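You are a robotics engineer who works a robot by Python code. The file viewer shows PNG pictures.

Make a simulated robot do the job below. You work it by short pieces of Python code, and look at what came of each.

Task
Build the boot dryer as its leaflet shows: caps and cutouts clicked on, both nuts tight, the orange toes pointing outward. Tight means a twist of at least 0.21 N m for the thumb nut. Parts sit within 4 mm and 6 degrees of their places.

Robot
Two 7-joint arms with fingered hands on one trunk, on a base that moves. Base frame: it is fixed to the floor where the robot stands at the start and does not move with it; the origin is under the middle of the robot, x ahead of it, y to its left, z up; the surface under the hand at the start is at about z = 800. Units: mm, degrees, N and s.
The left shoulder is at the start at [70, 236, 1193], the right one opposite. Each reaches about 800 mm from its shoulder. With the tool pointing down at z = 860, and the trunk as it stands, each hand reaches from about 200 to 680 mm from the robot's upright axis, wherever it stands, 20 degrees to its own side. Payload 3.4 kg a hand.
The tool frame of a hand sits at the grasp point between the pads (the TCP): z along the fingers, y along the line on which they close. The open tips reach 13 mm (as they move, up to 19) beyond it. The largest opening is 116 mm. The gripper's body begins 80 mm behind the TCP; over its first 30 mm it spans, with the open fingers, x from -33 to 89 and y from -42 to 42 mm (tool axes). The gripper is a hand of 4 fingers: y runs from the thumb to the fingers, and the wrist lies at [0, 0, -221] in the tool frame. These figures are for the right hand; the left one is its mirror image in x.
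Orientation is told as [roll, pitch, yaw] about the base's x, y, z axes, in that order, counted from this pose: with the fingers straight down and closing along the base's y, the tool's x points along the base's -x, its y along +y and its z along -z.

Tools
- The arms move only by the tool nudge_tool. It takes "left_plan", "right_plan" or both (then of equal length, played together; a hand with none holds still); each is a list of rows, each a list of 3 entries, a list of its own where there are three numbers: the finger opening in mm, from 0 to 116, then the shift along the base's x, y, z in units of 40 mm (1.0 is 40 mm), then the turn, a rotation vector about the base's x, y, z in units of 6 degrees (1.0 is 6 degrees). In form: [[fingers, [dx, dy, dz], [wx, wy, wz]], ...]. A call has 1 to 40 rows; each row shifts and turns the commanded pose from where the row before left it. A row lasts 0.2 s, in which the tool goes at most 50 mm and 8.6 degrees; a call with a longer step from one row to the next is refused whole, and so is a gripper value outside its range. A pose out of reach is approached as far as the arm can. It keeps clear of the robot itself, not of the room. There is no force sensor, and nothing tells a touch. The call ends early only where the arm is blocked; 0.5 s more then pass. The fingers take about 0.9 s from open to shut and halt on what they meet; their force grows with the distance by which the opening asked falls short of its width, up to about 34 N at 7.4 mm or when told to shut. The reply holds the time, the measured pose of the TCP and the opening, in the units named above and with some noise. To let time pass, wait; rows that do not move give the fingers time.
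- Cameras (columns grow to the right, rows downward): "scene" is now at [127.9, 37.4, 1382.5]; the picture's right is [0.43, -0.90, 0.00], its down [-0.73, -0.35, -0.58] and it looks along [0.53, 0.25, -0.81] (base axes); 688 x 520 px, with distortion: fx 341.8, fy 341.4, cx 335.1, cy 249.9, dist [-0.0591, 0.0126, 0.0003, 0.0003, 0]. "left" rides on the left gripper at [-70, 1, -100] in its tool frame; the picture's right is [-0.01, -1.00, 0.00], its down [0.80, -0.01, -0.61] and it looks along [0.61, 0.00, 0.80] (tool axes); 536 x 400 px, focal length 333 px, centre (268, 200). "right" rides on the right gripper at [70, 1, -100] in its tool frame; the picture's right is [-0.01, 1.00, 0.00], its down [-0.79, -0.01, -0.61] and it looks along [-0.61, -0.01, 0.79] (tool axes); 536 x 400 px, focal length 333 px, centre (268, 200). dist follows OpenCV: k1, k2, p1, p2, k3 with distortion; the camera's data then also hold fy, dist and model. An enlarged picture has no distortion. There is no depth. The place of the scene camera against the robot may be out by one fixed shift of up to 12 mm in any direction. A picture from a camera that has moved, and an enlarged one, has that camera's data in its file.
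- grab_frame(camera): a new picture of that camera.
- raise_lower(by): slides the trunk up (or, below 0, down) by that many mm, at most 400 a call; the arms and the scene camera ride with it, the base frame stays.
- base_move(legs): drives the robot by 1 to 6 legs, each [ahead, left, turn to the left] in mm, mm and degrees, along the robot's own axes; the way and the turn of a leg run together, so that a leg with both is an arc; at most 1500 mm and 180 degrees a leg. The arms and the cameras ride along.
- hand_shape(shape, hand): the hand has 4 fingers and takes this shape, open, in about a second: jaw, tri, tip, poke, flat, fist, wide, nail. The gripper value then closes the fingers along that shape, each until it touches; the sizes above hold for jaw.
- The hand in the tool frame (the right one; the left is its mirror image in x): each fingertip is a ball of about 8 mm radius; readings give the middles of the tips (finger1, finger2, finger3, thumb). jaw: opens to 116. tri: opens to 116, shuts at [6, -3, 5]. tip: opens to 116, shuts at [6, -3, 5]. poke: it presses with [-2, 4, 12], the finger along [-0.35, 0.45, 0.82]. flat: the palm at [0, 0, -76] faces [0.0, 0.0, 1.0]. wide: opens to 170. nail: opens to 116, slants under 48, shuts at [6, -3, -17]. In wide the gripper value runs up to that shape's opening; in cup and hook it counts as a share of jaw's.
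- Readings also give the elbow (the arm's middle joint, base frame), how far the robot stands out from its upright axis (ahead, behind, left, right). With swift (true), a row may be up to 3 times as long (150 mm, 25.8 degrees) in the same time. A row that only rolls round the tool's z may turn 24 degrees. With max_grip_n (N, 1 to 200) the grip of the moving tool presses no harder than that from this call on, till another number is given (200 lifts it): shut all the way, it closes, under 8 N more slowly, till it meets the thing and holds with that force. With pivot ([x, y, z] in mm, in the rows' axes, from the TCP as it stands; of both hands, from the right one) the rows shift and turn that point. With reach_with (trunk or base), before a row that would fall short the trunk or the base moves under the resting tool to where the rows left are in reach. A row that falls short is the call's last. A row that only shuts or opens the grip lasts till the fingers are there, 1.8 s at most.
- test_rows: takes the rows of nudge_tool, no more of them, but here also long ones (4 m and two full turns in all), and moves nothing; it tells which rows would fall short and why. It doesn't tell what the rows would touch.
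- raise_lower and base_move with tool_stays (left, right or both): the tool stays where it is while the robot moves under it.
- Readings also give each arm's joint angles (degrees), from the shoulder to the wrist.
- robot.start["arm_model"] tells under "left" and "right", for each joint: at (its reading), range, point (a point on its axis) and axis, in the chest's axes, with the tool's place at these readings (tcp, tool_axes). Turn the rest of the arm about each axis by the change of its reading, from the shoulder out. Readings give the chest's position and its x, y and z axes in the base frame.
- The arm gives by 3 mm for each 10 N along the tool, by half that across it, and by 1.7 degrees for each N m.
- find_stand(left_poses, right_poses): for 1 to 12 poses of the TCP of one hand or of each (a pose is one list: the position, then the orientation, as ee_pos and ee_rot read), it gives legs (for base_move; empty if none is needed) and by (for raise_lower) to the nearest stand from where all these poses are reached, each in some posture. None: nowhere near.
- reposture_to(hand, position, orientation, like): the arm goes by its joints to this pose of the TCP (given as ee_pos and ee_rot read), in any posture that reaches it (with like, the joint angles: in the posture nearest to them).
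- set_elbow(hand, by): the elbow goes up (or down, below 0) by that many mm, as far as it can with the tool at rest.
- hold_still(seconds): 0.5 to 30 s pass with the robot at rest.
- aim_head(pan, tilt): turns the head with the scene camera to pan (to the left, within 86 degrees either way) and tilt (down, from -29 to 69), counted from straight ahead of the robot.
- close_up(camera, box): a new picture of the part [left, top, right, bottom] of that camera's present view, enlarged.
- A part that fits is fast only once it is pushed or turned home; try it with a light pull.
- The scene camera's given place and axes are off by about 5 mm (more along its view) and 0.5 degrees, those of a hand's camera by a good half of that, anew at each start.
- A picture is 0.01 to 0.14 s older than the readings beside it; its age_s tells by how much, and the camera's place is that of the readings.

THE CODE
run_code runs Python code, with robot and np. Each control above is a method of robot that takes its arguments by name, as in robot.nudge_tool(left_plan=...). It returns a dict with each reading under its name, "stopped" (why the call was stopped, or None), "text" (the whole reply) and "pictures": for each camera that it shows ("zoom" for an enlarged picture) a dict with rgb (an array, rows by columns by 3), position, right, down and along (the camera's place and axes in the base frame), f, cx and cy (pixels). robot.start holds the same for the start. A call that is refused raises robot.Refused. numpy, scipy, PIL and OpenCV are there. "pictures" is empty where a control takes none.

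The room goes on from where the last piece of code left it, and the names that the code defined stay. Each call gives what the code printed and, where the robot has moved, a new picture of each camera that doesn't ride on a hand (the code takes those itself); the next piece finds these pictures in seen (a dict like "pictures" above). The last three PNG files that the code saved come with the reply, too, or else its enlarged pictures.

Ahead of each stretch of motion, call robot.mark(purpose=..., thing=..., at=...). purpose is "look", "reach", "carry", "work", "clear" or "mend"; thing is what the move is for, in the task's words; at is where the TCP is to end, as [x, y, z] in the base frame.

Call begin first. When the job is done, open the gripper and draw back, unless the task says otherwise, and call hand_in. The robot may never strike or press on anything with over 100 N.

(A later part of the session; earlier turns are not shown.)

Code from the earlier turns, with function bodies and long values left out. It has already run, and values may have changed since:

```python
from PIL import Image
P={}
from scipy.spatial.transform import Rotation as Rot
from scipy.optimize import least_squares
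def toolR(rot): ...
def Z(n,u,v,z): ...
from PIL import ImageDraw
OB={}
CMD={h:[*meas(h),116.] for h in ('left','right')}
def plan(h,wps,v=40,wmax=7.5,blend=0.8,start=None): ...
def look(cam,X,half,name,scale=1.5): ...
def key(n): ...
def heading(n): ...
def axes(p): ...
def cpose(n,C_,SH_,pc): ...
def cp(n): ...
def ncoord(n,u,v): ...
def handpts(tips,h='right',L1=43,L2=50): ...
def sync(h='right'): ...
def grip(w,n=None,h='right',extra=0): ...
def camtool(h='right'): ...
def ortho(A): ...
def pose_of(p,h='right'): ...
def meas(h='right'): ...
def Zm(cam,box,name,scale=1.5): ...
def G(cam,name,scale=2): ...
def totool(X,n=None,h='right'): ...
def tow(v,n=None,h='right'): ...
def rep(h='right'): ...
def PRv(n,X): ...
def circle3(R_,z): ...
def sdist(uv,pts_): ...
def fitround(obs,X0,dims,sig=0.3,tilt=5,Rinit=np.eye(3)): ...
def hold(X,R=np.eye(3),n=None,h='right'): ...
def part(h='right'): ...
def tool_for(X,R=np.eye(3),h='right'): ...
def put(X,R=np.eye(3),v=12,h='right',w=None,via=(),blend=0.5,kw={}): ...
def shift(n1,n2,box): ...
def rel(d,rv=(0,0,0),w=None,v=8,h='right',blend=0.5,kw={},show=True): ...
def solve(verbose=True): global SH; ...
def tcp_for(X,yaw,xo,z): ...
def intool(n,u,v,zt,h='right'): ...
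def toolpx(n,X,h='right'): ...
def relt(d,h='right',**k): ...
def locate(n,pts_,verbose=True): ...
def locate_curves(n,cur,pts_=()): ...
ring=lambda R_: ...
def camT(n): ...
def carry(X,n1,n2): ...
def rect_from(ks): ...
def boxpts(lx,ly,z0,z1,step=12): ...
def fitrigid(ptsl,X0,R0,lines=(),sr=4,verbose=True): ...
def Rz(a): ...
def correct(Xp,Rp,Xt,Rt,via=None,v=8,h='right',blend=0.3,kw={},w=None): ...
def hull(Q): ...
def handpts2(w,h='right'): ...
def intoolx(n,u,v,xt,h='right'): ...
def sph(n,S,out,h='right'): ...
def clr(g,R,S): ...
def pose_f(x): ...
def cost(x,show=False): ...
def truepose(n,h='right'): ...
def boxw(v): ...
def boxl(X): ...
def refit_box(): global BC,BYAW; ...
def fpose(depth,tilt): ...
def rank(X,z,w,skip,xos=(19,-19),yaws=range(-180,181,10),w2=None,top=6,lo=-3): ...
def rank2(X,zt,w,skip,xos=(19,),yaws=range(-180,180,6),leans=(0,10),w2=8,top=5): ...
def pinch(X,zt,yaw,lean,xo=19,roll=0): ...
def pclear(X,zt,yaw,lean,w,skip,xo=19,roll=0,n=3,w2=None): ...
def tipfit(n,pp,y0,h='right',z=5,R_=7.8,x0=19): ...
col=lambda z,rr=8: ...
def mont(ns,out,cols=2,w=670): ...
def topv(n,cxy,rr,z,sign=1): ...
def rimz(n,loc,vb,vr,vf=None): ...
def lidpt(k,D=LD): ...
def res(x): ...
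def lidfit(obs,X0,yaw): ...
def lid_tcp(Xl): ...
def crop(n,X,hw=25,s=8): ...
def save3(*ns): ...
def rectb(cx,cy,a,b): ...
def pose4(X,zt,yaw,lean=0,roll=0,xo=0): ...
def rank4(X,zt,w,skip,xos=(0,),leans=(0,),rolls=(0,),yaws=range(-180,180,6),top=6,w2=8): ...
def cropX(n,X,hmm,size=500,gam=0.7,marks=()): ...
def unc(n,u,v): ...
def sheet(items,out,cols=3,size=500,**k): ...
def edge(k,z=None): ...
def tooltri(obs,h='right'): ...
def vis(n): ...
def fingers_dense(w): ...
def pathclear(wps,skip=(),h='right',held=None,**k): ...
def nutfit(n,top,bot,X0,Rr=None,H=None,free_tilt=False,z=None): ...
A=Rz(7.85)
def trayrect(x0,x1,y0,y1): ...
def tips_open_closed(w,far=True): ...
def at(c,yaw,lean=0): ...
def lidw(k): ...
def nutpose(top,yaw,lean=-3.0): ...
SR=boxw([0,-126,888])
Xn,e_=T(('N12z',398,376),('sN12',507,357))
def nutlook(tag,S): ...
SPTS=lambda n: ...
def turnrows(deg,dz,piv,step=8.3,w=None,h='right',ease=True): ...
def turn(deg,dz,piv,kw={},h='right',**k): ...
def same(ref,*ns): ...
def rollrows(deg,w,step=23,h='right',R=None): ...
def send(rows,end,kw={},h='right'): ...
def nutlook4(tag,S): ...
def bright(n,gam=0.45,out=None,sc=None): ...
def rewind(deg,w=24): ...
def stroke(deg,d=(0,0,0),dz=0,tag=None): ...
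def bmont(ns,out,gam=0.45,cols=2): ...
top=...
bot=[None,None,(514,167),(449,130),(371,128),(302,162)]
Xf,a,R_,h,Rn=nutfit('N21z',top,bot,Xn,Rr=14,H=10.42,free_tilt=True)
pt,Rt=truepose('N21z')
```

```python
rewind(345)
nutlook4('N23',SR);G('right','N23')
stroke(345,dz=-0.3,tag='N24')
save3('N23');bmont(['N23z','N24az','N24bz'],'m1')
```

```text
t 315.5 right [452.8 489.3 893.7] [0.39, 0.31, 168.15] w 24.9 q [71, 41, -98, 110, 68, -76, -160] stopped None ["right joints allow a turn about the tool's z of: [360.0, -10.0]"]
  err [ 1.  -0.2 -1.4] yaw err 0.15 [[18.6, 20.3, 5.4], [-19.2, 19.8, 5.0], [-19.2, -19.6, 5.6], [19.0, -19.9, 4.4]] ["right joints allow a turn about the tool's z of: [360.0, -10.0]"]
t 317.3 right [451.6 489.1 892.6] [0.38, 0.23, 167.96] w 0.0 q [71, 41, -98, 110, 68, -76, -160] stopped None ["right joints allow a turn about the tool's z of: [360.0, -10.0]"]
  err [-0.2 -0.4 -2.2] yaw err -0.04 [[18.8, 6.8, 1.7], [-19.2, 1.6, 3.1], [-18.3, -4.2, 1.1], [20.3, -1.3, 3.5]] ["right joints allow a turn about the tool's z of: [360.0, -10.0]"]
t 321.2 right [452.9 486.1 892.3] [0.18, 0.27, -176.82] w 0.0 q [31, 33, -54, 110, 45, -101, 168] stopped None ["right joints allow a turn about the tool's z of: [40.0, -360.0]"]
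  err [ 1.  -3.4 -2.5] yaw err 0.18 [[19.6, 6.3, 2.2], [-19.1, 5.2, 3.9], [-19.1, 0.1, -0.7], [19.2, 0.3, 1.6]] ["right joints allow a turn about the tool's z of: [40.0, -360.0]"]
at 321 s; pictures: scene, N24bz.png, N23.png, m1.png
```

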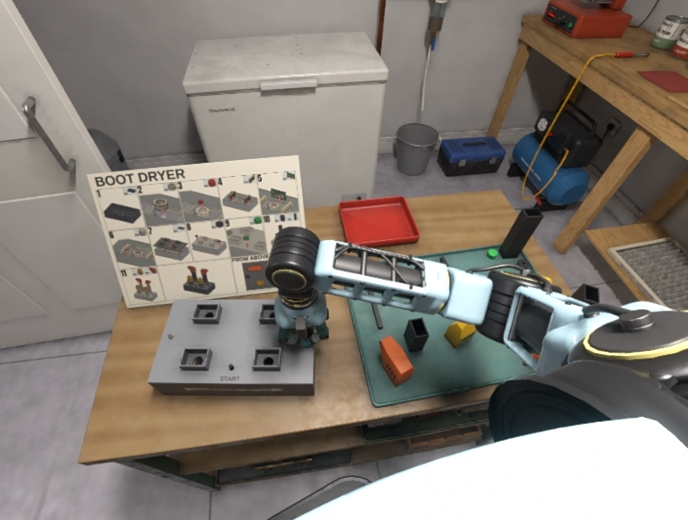

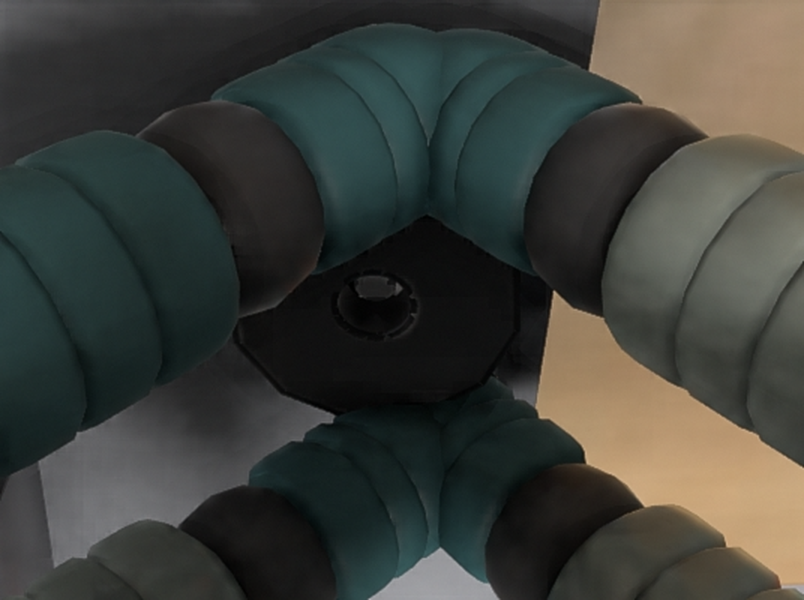

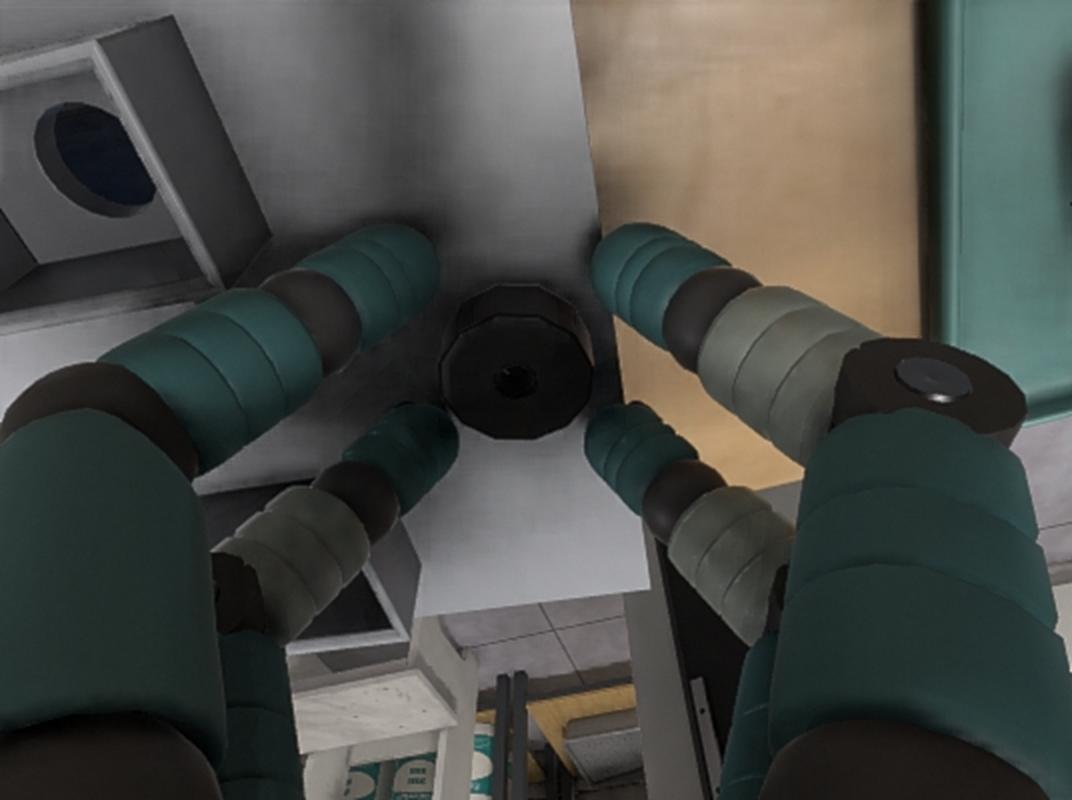

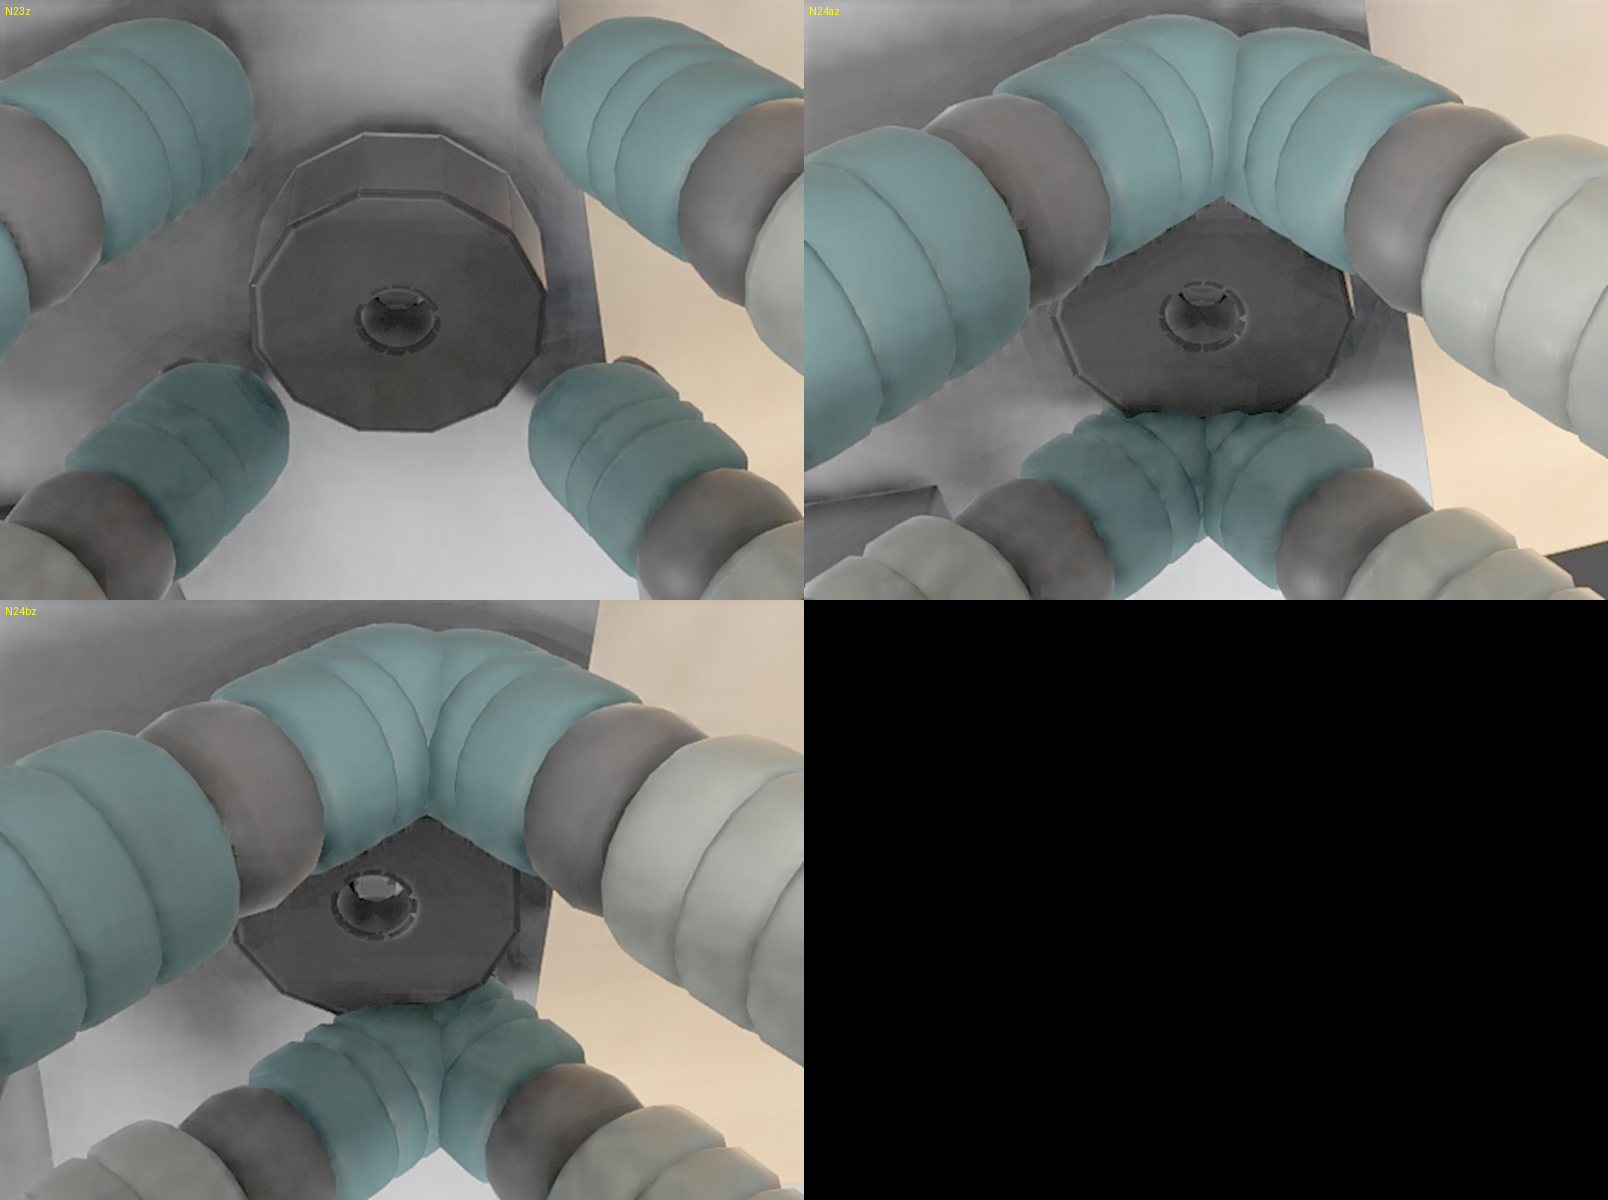

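```python
G('right','N25')
look('scene',boxw([0,0,870]),180,'sB2')
```

```text
at 321 s; pictures: N25.png, sB2.png
```

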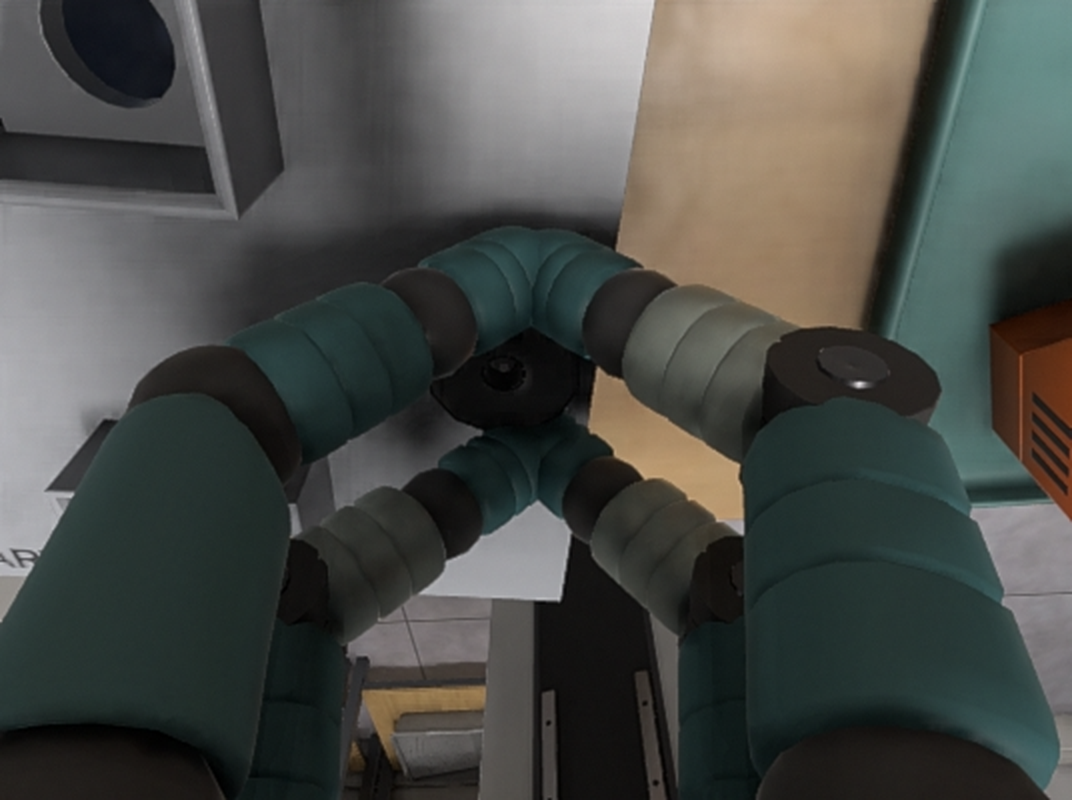

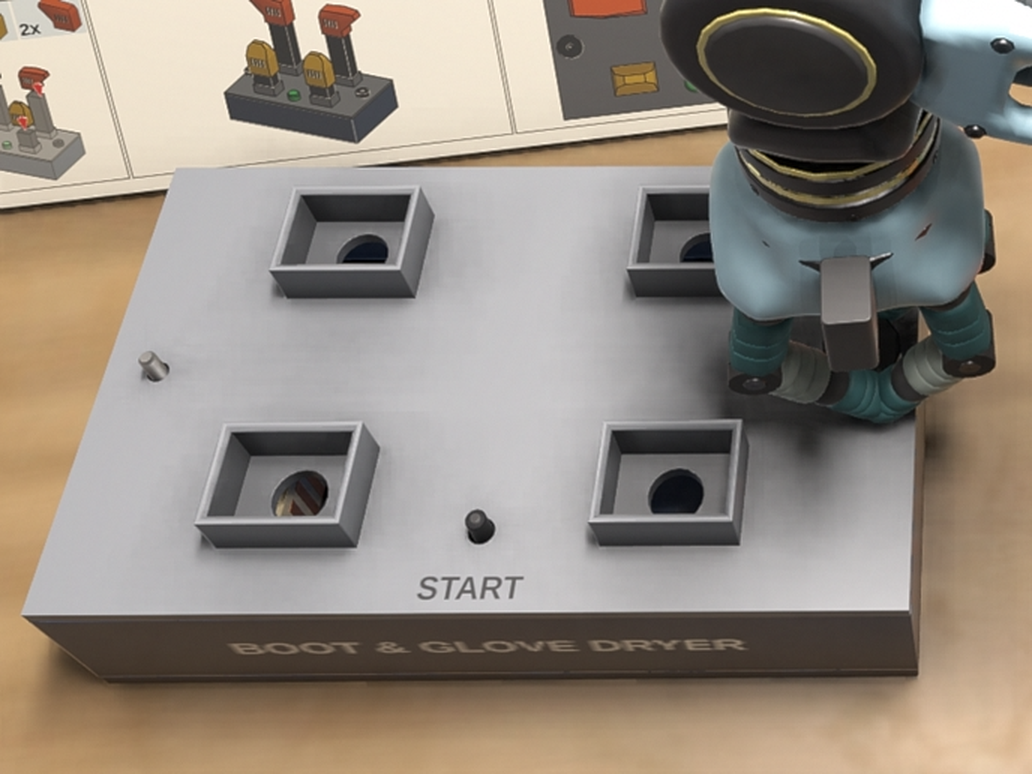

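```python
import cv2
def snaps(uvs,cam='right'):
    o=[]
    for u,v in uvs:
        u0=float(np.clip(u/2-45,0,536-90));v0=float(np.clip(v/2-33.6,0,400-67.2))
        o.append(robot.close_up(camera=cam,box=[u0,v0,u0+90,v0+67.2])['pictures']['zoom'])
    return o,robot.grab_frame(camera=cam)['pictures'][cam]
def axs(p): return np.array([p['right'],p['down'],p['along']]).T
def twist(sa,sb,uvs,depth,hw=45):
    (A_,fa),(B_,fb)=sa,sb;pts=[];obs=[]
    for pa,pb,(u,v),dp in zip(A_,B_,uvs,depth):
        dcam=np.array([(u/2-fa['cx'])/fa['f'],(v/2-fa['cy'])/fa['f'],1.]);Ma=axs(fa).T@axs(pa);Mb=Ma
        q=Ma.T@dcam;x=int(pa['cx']+pa['f']*q[0]/q[2]);y=int(pa['cy']+pa['f']*q[1]/q[2]);x=int(np.clip(x,hw,535-hw));y=int(np.clip(y,hw,399-hw))
        ga,gb=[cv2.GaussianBlur(np.log(cv2.cvtColor(p['rgb'],cv2.COLOR_RGB2GRAY).astype(np.float32)+8),(0,0),1.5) for p in (pa,pb)]
        ga,gb=[np.hypot(cv2.Sobel(g,cv2.CV_32F,1,0),cv2.Sobel(g,cv2.CV_32F,0,1)) for g in (ga,gb)]
        m=cv2.matchTemplate(gb,ga[y-hw:y+hw,x-hw:x+hw],cv2.TM_CCOEFF_NORMED);_,sc,_,(i,j)=cv2.minMaxLoc(m)
        sp=lambda a,b,c:0.5*(a-c)/(a-2*b+c)
        try: di=sp(m[j,i-1],m[j,i],m[j,i+1]);dj=sp(m[j-1,i],m[j,i],m[j+1,i])
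        except IndexError: di=dj=0
        ra=Ma@np.array([(x-pa['cx'])/pa['f'],(y-pa['cy'])/pa['f'],1]);rb=Mb@np.array([(i+di+hw-pb['cx'])/pb['f'],(j+dj+hw-pb['cy'])/pb['f'],1])
        ra/=np.linalg.norm(ra);rb/=np.linalg.norm(rb)
        w=axs(fa)@ra;dist=dp[1] if dp[0]=='d' else (dp[1]-fa['position'][2]+2)/w[2]
        print('  ',(u,v),'score',round(sc,2),'shift',round(i+di+hw-x,1),round(j+dj+hw-y,1),'dist',round(dist))
        if sc>0.5: pts.append(ra*dist);obs.append(rb)
    pts=np.array(pts);obs=np.array(obs)
    def res(x):
        Y=(pts-x[:3])@Rot.from_rotvec(np.radians(x[3:])).as_matrix();Y/=np.linalg.norm(Y,axis=1)[:,None];return ((Y-obs)*2000).ravel()
    s=least_squares(res,np.zeros(6),loss='soft_l1');x=s.x;cov=np.linalg.inv(s.jac.T@s.jac)
    print('turn of the hand (base axes)',np.round(axs(fa)@x[3:],3).tolist(),'sd',np.round(np.sqrt(np.diag(axs(fa)@cov[3:,3:]@axs(fa).T)),3).tolist(),'shift',np.round(axs(fa)@x[:3],2).tolist(),'rms',round(float(np.sqrt(np.mean(s.fun**2))),2))
UV=[(238,219),(284,169),(46,490),(561,601),(991,325),(410,622),(395,735),(548,695),(643,675),(10,560)]
DP=[('z',896.8),('z',875.2),('z',896.8),('z',875.2),('z',806.3),('z',0),('z',300),('d',450),('d',450),('z',875.2)]
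sA=snaps(UV)
p,R,_=CMD['right'];send([[24.,[0,0,0],[0,0,0]]],[p,R,24])
sB=snaps(UV)
twist(sA,sB,UV,DP)
nutlook4('N26',SR);G('right','N26');bright('N26z')
```

```text
t 323.0 right [453.1 489.6 892.3] [0.08, 0.18, -176.98] w 25.1 q [31, 33, -54, 110, 45, -101, 168] stopped None ["right joints allow a turn about the tool's z of: [40.0, -360.0]"]
  err [ 1.3  0.1 -2.5] yaw err 0.02 [[18.9, 20.1, 3.1], [-19.1, 19.5, 4.7], [-18.8, -20.4, 4.7], [18.3, -19.9, 4.8]] ["right joints allow a turn about the tool's z of: [40.0, -360.0]"]
   (238, 219) score 0.9 shift 28.1 13.5 dist 110
   (284, 169) score 0.98 shift 23.9 11.7 dist 129
   (46, 490) score 0.31 shift -33.0 -101.0 dist 163
   (561, 601) score 0.99 shift 16.9 4.7 dist 196
   (991, 325) score 0.96 shift 24.0 5.7 dist 260
   (410, 622) score 0.77 shift 4.9 -2.7 dist 1777
   (395, 735) score 0.99 shift 5.0 -3.2 dist 1589
   (548, 695) score 0.94 shift 7.7 -2.0 dist 450
   (643, 675) score 0.96 shift 7.6 -1.6 dist 450
   (10, 560) score 0.14 shift 408.5 109.3 dist 228
turn of the hand (base axes) [0.1, 0.132, -0.026] sd [0.055, 0.033, 0.028] shift [0.62, 1.28, -0.7] rms 1.1
at 323 s; pictures: scene, N26.png, N26z.png
```

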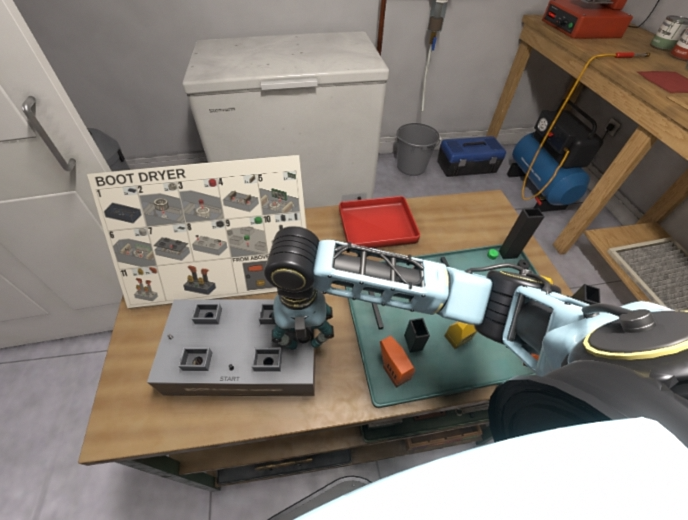

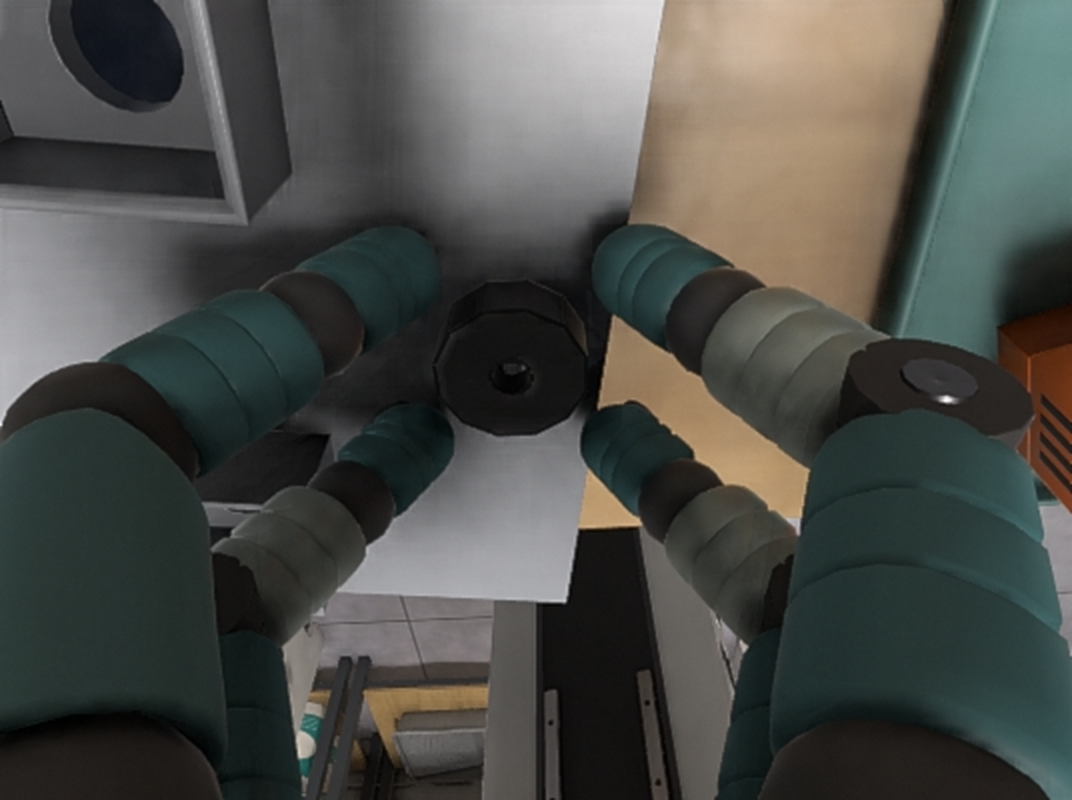

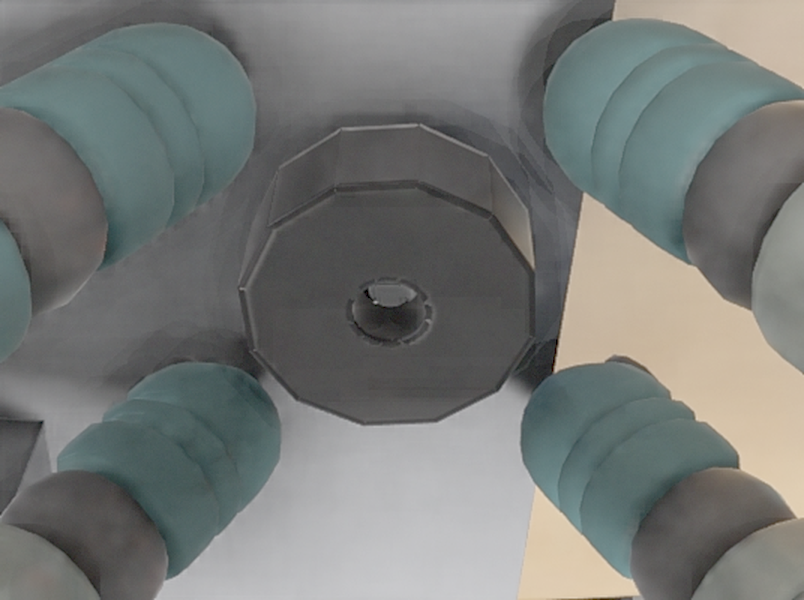

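```python
locate('N26',[('N26',lidw(k),u,v) for k,u,v in (('sBR_FR',247,224),('sBR_FR0',292,173),('lidFR',567,603),('sFR_BR0',330,433))])
top=[(533,337),(532,273),(491,217),(416,181),(333,183),(269,228),(239,291),(247,351),(293,401),(362,426),(436,423),(501,392)]
bot=[None,(526,212),(487,156),(418,125),(341,128),(278,168)]
Xf,a,R_,h,Rn=nutfit('N26z',top,bot,Xn,Rr=14,H=10.42,free_tilt=True);pt,Rt=truepose('N26z');print(boxl(Xf),Rt.T@(Xf-pt),pt,a%30)
print([boxl(Z('N26z',390,312,z)) for z in (890,891,892)])
```

```text
cam N26 [3.32, -0.66, 1.78, 0.01, -0.02, 0.06] res [1.8, -0.6, -0.2, 0.0, -2.0, -0.4, -0.1, 1.2]
nut [452.39, 488.61, 890.67, 261.08, 14.0, 14.0, -0.03, -0.19] cost 12.5
[   0.8 -125.9  890.7] [-0.2 -2.3 -0.2] [452.7 486.3 890.5] 21.077038554389503
[array([   0.4, -126.2,  890. ]), array([   1.1, -126.2,  891. ]), array([   1.8, -126.1,  892. ])]
at 323 s; pictures: none, as the robot has not moved
```

```python
p,R,_=CMD['right'];bias=np.array([-0.7,2.5,4.0])
NP=np.array([17.8,-0.8,0])
rows1,R1=rollrows(100,26)
R2=toolR([0,0,-54]);tg=np.array([Xf[0],Xf[1],890.3])-R2@NP+bias
rows2,end,_=plan('right',[(p,toolR([0,0,-70]),36,8),(tg,R2,36,8)],start=[p,R1,26],blend=0.3,wmax=8)
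send(rows1+rows2,end)
def nutlookP(tag):
    pt,Rt=meas('right');look('right',pt+Rt@[18,-1,3],38,tag+'z')
nutlookP('N27');G('right','N27');bright('N27z')
```

```text
t 325.7 right [464.9 476.9 892.1] [-0.03, 0.24, -53.85] w 35.2 q [48, 42, -72, 110, 58, -89, 52] stopped None ["right joints allow a turn about the tool's z of: [160.0, -230.0]"]
  err [ 2.1 -0.2 -2.2] yaw err 0.15 [[19.1, 25.4, 5.1], [-18.9, 26.2, 5.2], [-18.4, -26.8, 4.2], [18.7, -25.3, 5.4]] ["right joints allow a turn about the tool's z of: [160.0, -230.0]"]
at 326 s; pictures: scene, N27.png, N27z.png
```

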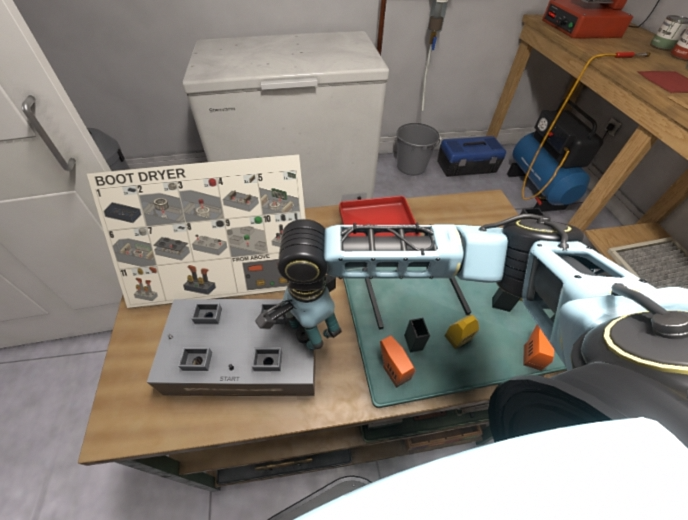

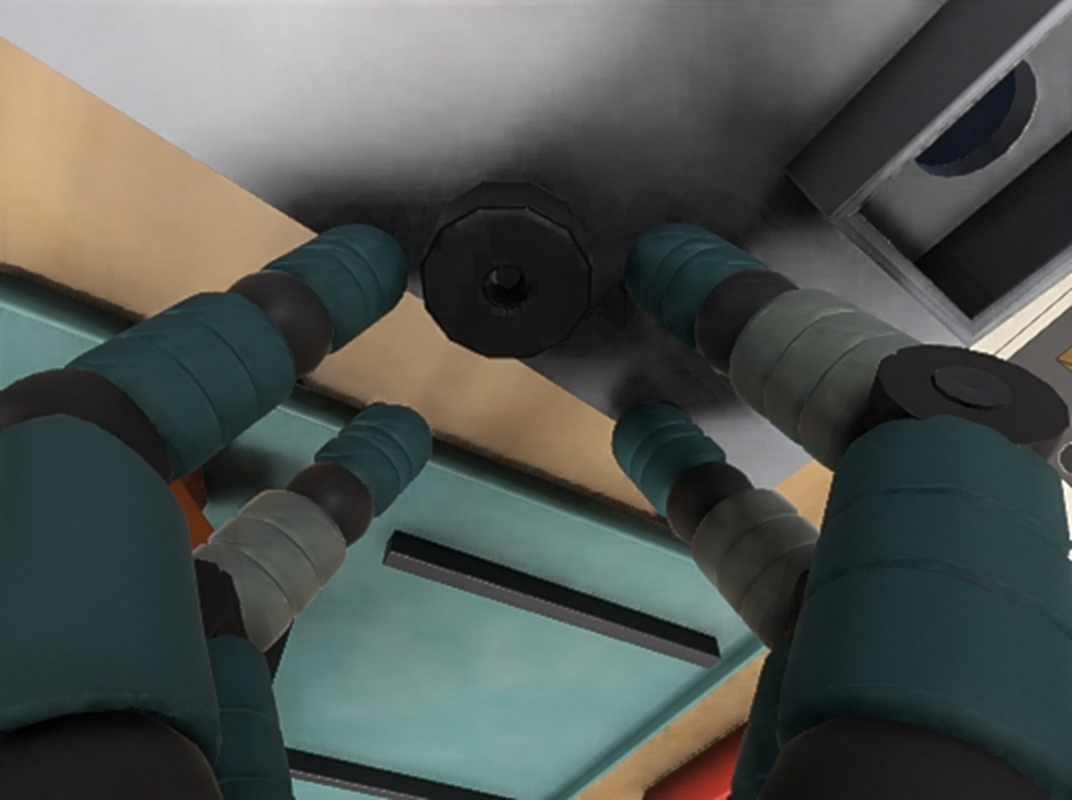

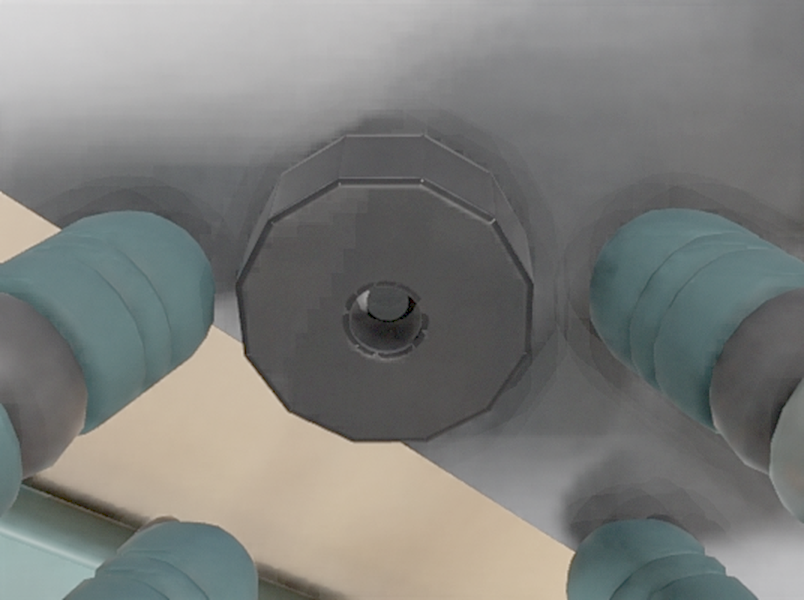

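```python
top=[(528,353),(533,285),(497,219),(423,179),(340,180),(269,221),(237,287),(245,355),(290,412),(355,441),(426,441),(489,411)]
bot=[None,None,(494,172),(424,135),(346,135),(280,174)]
Xf,a,R_,h,Rn=nutfit('N27z',top,bot,Xf,Rr=14,H=10.42,free_tilt=True);pt,Rt=truepose('N27z');nt=Rt.T@(Xf-pt);print(nt,a%30)
print(tipfit('N27z',[(214,290),(205,250),(205,335),(170,218)],-26),tipfit('N27z',[(590,290),(600,250),(600,335),(635,216)],26))
locate('N27',[('N27',lidw(k),u,v) for k,u,v in (('sBR_FR',830,217),('sBR_FR0',785,170),('sBR_BR',973,347))])
print([boxl(Z('N27z',386,320,z)) for z in (890,891)])
```

```text
nut [452.57, 489.72, 892.72, 21.16, 14.0, 14.0, 1.03, 1.05] cost 6.2
[17.6 -2.4 -0.5] 21.16371221911453
(array([ 18. , -26.9]), array([-0.2,  0.1,  0.1, -0. ])) (array([17.8, 24.8]), array([-0.1,  0. ,  0.1,  0. ]))
cam N27 [-0.95, -0.47, 2.62, 0.06, -0.09, -0.0] res [0.6, 1.7, 0.3, -1.8, -3.9, -0.3]
[array([   0.7, -126.5,  890. ]), array([   0.4, -126. ,  891. ])]
at 326 s; pictures: none, as the robot has not moved
```

```python
p,R,_=CMD['right'];d=R@[-0.3,-1.35,0]
robot.mark(purpose='work',thing='thumb nut',at=turnrows(-40,0,[17.9,-1,0])[1][0].tolist())
send([[30.,[float(x) for x in d/40],[0,0,0]],[0.,[0,0,0],[0,0,0]]],[p+d,R,0],kw={'max_grip_n':200})
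nutlookP('N28')
turn(-40,0,[17.9,-1,0],step=7)
nutlookP('N29');G('right','N29');bmont(['N28z','N29z'],'m1')
```

```text
t 327.0 right [463.5 476.7 892.7] [0.11, 0.19, -53.88] w 22.7 q [48, 42, -72, 110, 58, -89, 52] stopped None ["right joints allow a turn about the tool's z of: [160.0, -230.0]"]
  err [ 1.6  0.5 -1.6] yaw err 0.12 [[19.9, 22.5, 4.1], [-19.0, 10.2, 4.5], [-19.0, -11.1, 4.4], [17.3, -22.9, 5.1]] ["right joints allow a turn about the tool's z of: [160.0, -230.0]"]
t 329.9 right [451.5 474.6 892.6] [0.12, 0.42, -93.48] w 17.7 q [42, 42, -67, 113, 54, -91, 91] stopped None ["right joints allow a turn about the tool's z of: [120.0, -270.0]"]
  err [ 1.2  2.5 -1.7] yaw err 0.52 [[18.9, 17.5, 3.1], [-19.1, 3.5, 3.8], [-19.3, -4.9, 3.3], [18.6, -17.9, 2.9]]
at 330 s; pictures: scene, N29z.png, N29.png, m1.png
```

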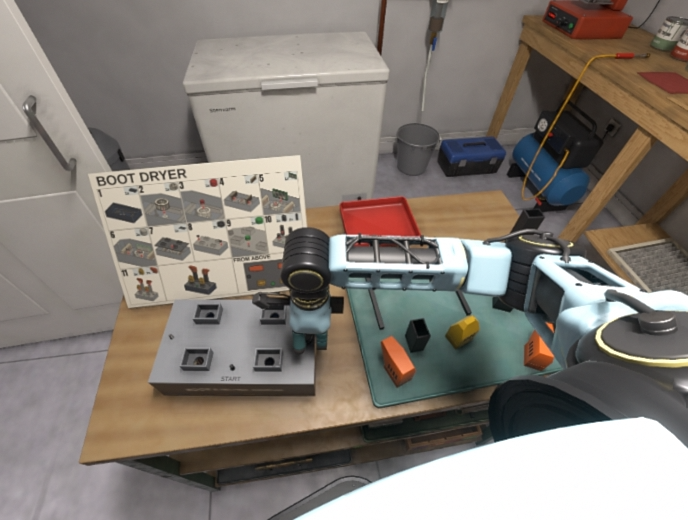

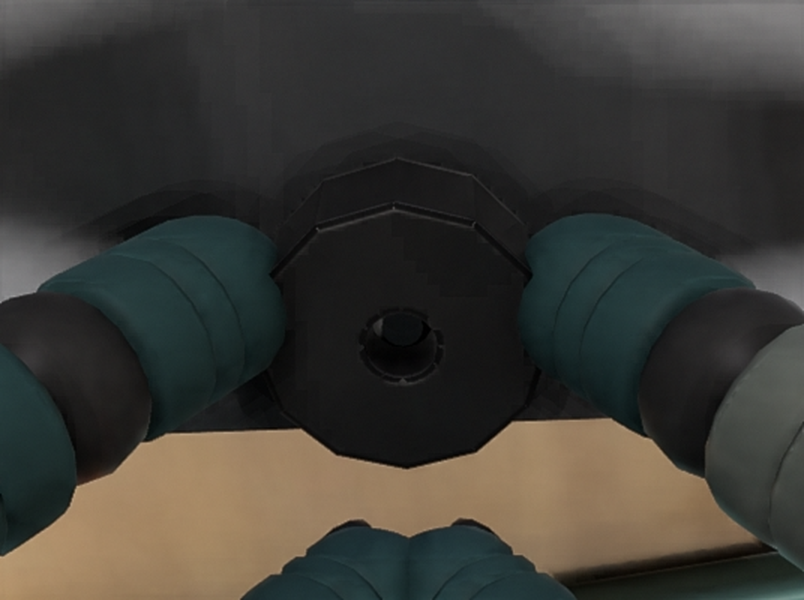

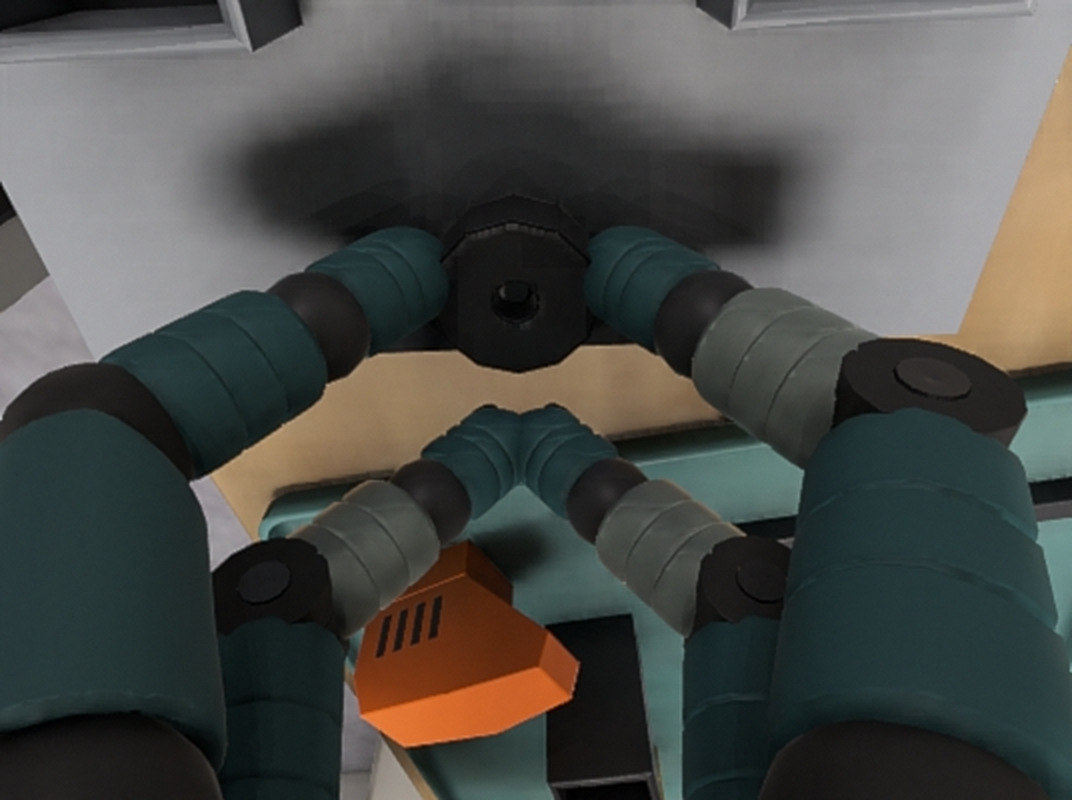

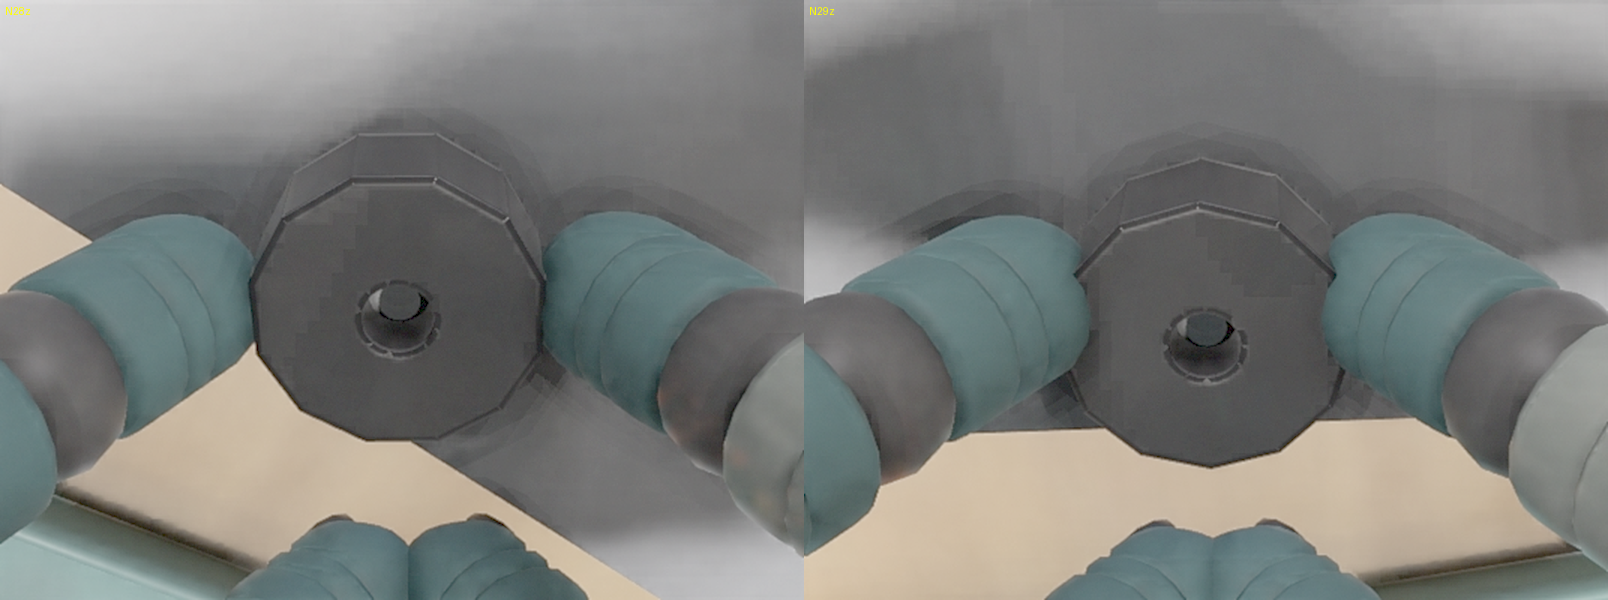

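```python
top=[None,None,(475,222),(395,203),(316,227),None,None,(282,412),(335,455),(408,468),(477,452),(528,405)]
bot=[None,None,(473,174),(398,158),(323,180)]
Xf,a,R_,h,Rn=nutfit('N29z',top,bot,Xf,Rr=14,H=10.42,free_tilt=True);pt,Rt=truepose('N29z');nt=Rt.T@(Xf-pt);print(nt,a%30)
turn(-20,0,[16.5,-1,0],step=6)
nutlookP('N30');G('right','N30');bright('N30z')
```

```text
nut [451.43, 489.83, 893.79, 357.69, 14.0, 14.0, 1.27, 0.14] cost 3.9
[15.2 -1.  -1.1] 27.689492164714807
t 331.4 right [445.6 477.2 892.3] [0.24, 0.49, -113.76] w 16.2 q [38, 41, -64, 114, 51, -94, 111] stopped None ["right joints allow a turn about the tool's z of: [90.0, -290.0]"]
  err [ 1.  4. -2.] yaw err 0.24 [[19.1, 15.2, 2.6], [-19.1, 3.5, 3.8], [-19.3, -4.9, 3.3], [19.3, -16.3, 2.3]]
at 331 s; pictures: scene, N30.png, N30z.png
```

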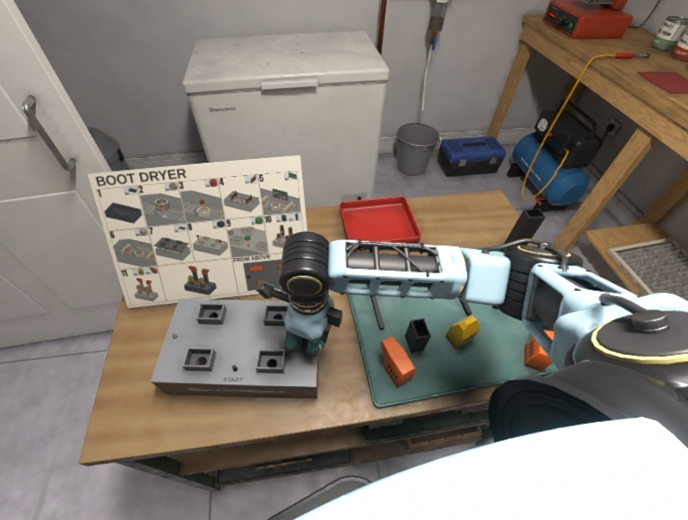

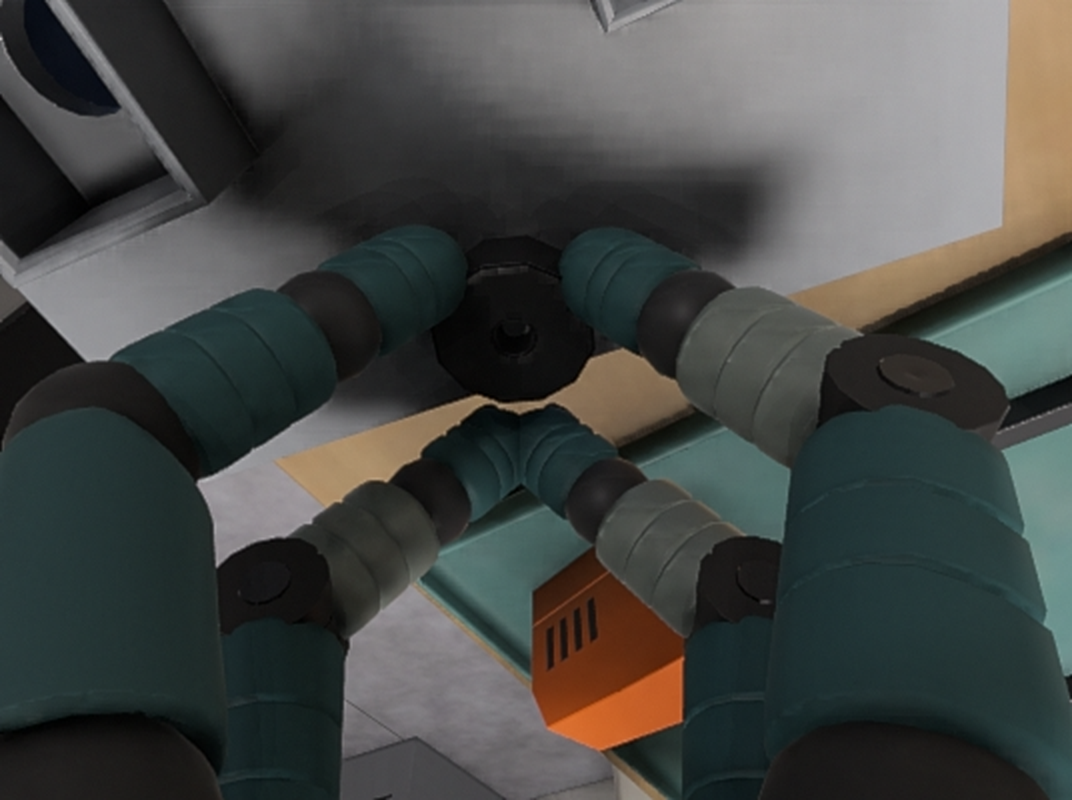

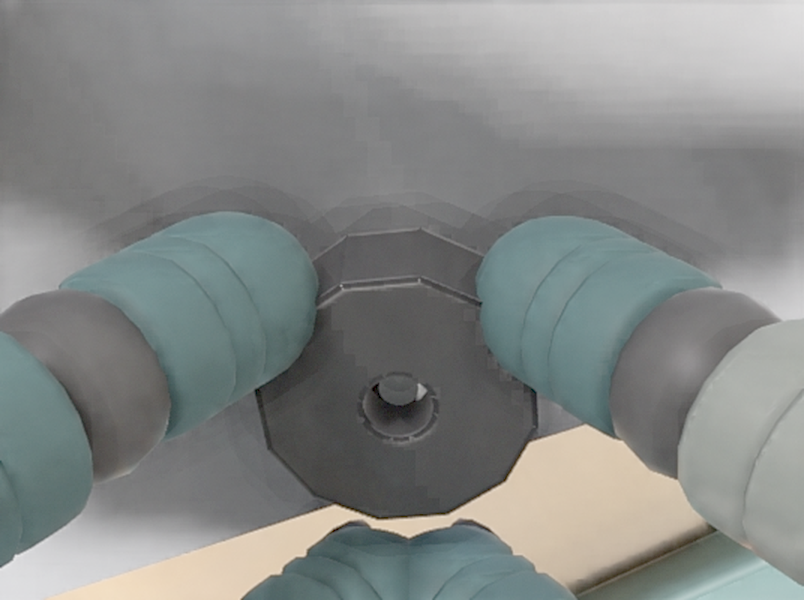

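```python
look('scene',boxw([0,0,870]),185,'sB3')
top=[(537,427),None,None,None,None,None,None,None,None,None,None,None]
top=[(537,427),(535,360),(490,303),(419,277),(339,284),None,(258,390),(268,449),(316,497),(380,519),(450,513),(508,481)]
top[1]=None;top[2]=None
bot=[None,None,None,(420,228),(346,235)]
Xf,a,R_,h,Rn=nutfit('N30z',top,bot,Xf,Rr=14,H=10.42,free_tilt=True);pt,Rt=truepose('N30z');nt=Rt.T@(Xf-pt);print(nt,a%30)
for n,e in (('N27',[(2,36),(300,221)]),('N29',[(372,351),(960,334)]),('N30',[(290,457),(1001,227)])):
    a_,b_=[Z(n,*uv,877) for uv in e];print(n,np.degrees(np.arctan2(*(b_-a_)[[1,0]])))
```

```text
nut [447.65, 485.48, 893.35, -32.75, 14.0, 14.0, 0.9, -1.0] cost 5.0
[ 8.4 -1.5 -1. ] 27.25215051963594
N27 -0.9666778595700086
N29 -1.9042029313451134
N30 -2.7230187501287615
at 331 s; pictures: sB3.png
```

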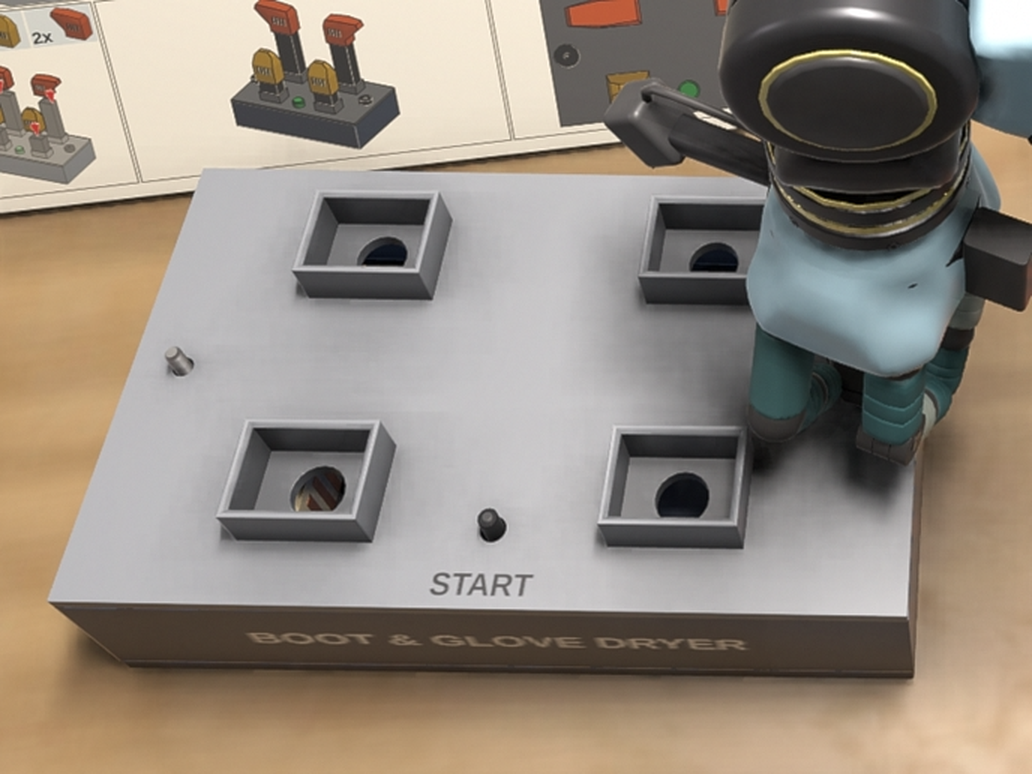

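```python
same('sB1','sT1','sT2') if key('sT1')!=key('sB1') else None
n1=Z('sT1',611,451,821.3);print('nut1',n1)
for nm,uv,z in (('t2FL0',(417,413),806.3),('t2FR0',(549,404),806.3),('t2BL0',(380,341),806.3),('t2FLtop',(646,50),954.3),('t2FRtop',(792,41),954.3),('green',(333,357),818.8),('rim in',(672,480),806.3),('rim in2',(590,367),806.3),('rim out',(690,463),813),('rim out2',(598,340),813),('rimB in',(200,337),806.3)):
    X_=Z('sT1',*uv,z);print(nm,np.round(X_,1),np.round(A.T@(X_-n1),1))
for nm,uv,z in (('y1a',(822,322),806.3),('y1b',(712,287),806.3),('sh1a',(564,321),806.3),('sh1b',(659,346),806.3),('batt',(427,360),806.3),('batt2',(316,58),818)): print(nm,np.round(Z('sT2',*uv,z),1))
print(OB['y1'],OB['y1t'])
```

```text
nut1 [654.3 -41.8 821.3]
t2FL0 [681.   -1.7 806.3] [ 32.   36.1 -15. ]
t2FR0 [683.2 -41.6 806.3] [ 28.6  -3.7 -15. ]
t2BL0 [708.4  -0.2 806.3] [ 59.3  33.8 -15. ]
t2FLtop [681.   -2.5 954.3] [ 31.9  35.2 133. ]
t2FRtop [683.1 -41.  954.3] [ 28.7  -3.2 133. ]
green [692.6  23.8 818.8] [47.  59.8 -2.5]
rim in [654.6 -66.3 806.3] [ -3.  -24.3 -15. ]
rim in2 [696.6 -59.1 806.3] [ 39.6 -22.9 -15. ]
rim out [655.5 -68.8 813. ] [ -2.5 -27.   -8.3]
rim out2 [701.4 -60.4 813. ] [ 44.1 -24.9  -8.3]
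rimB in [711.5  53.  806.3] [ 69.6  86.1 -15. ]
y1a [539.8 -39.9 806.3]
y1b [558.7   1.4 806.3]
sh1a [543.8  72.7 806.3]
sh1b [530.3  35.7 806.3]
batt [526.7 138.  806.3]
batt2 [683.8 151.  818. ]
(array([[539.9, -40.4],
       [570.7, -54.8],
       [590.5, -12.2],
       [559.7,   2.2]]), 807, 860) (array([[546.8, -39.8],
       [566.7, -49.1],
       [583.6, -12.8],
       [563.7,  -3.5]]), 860, 883.5)
at 331 s; pictures: none, as the robot has not moved
```

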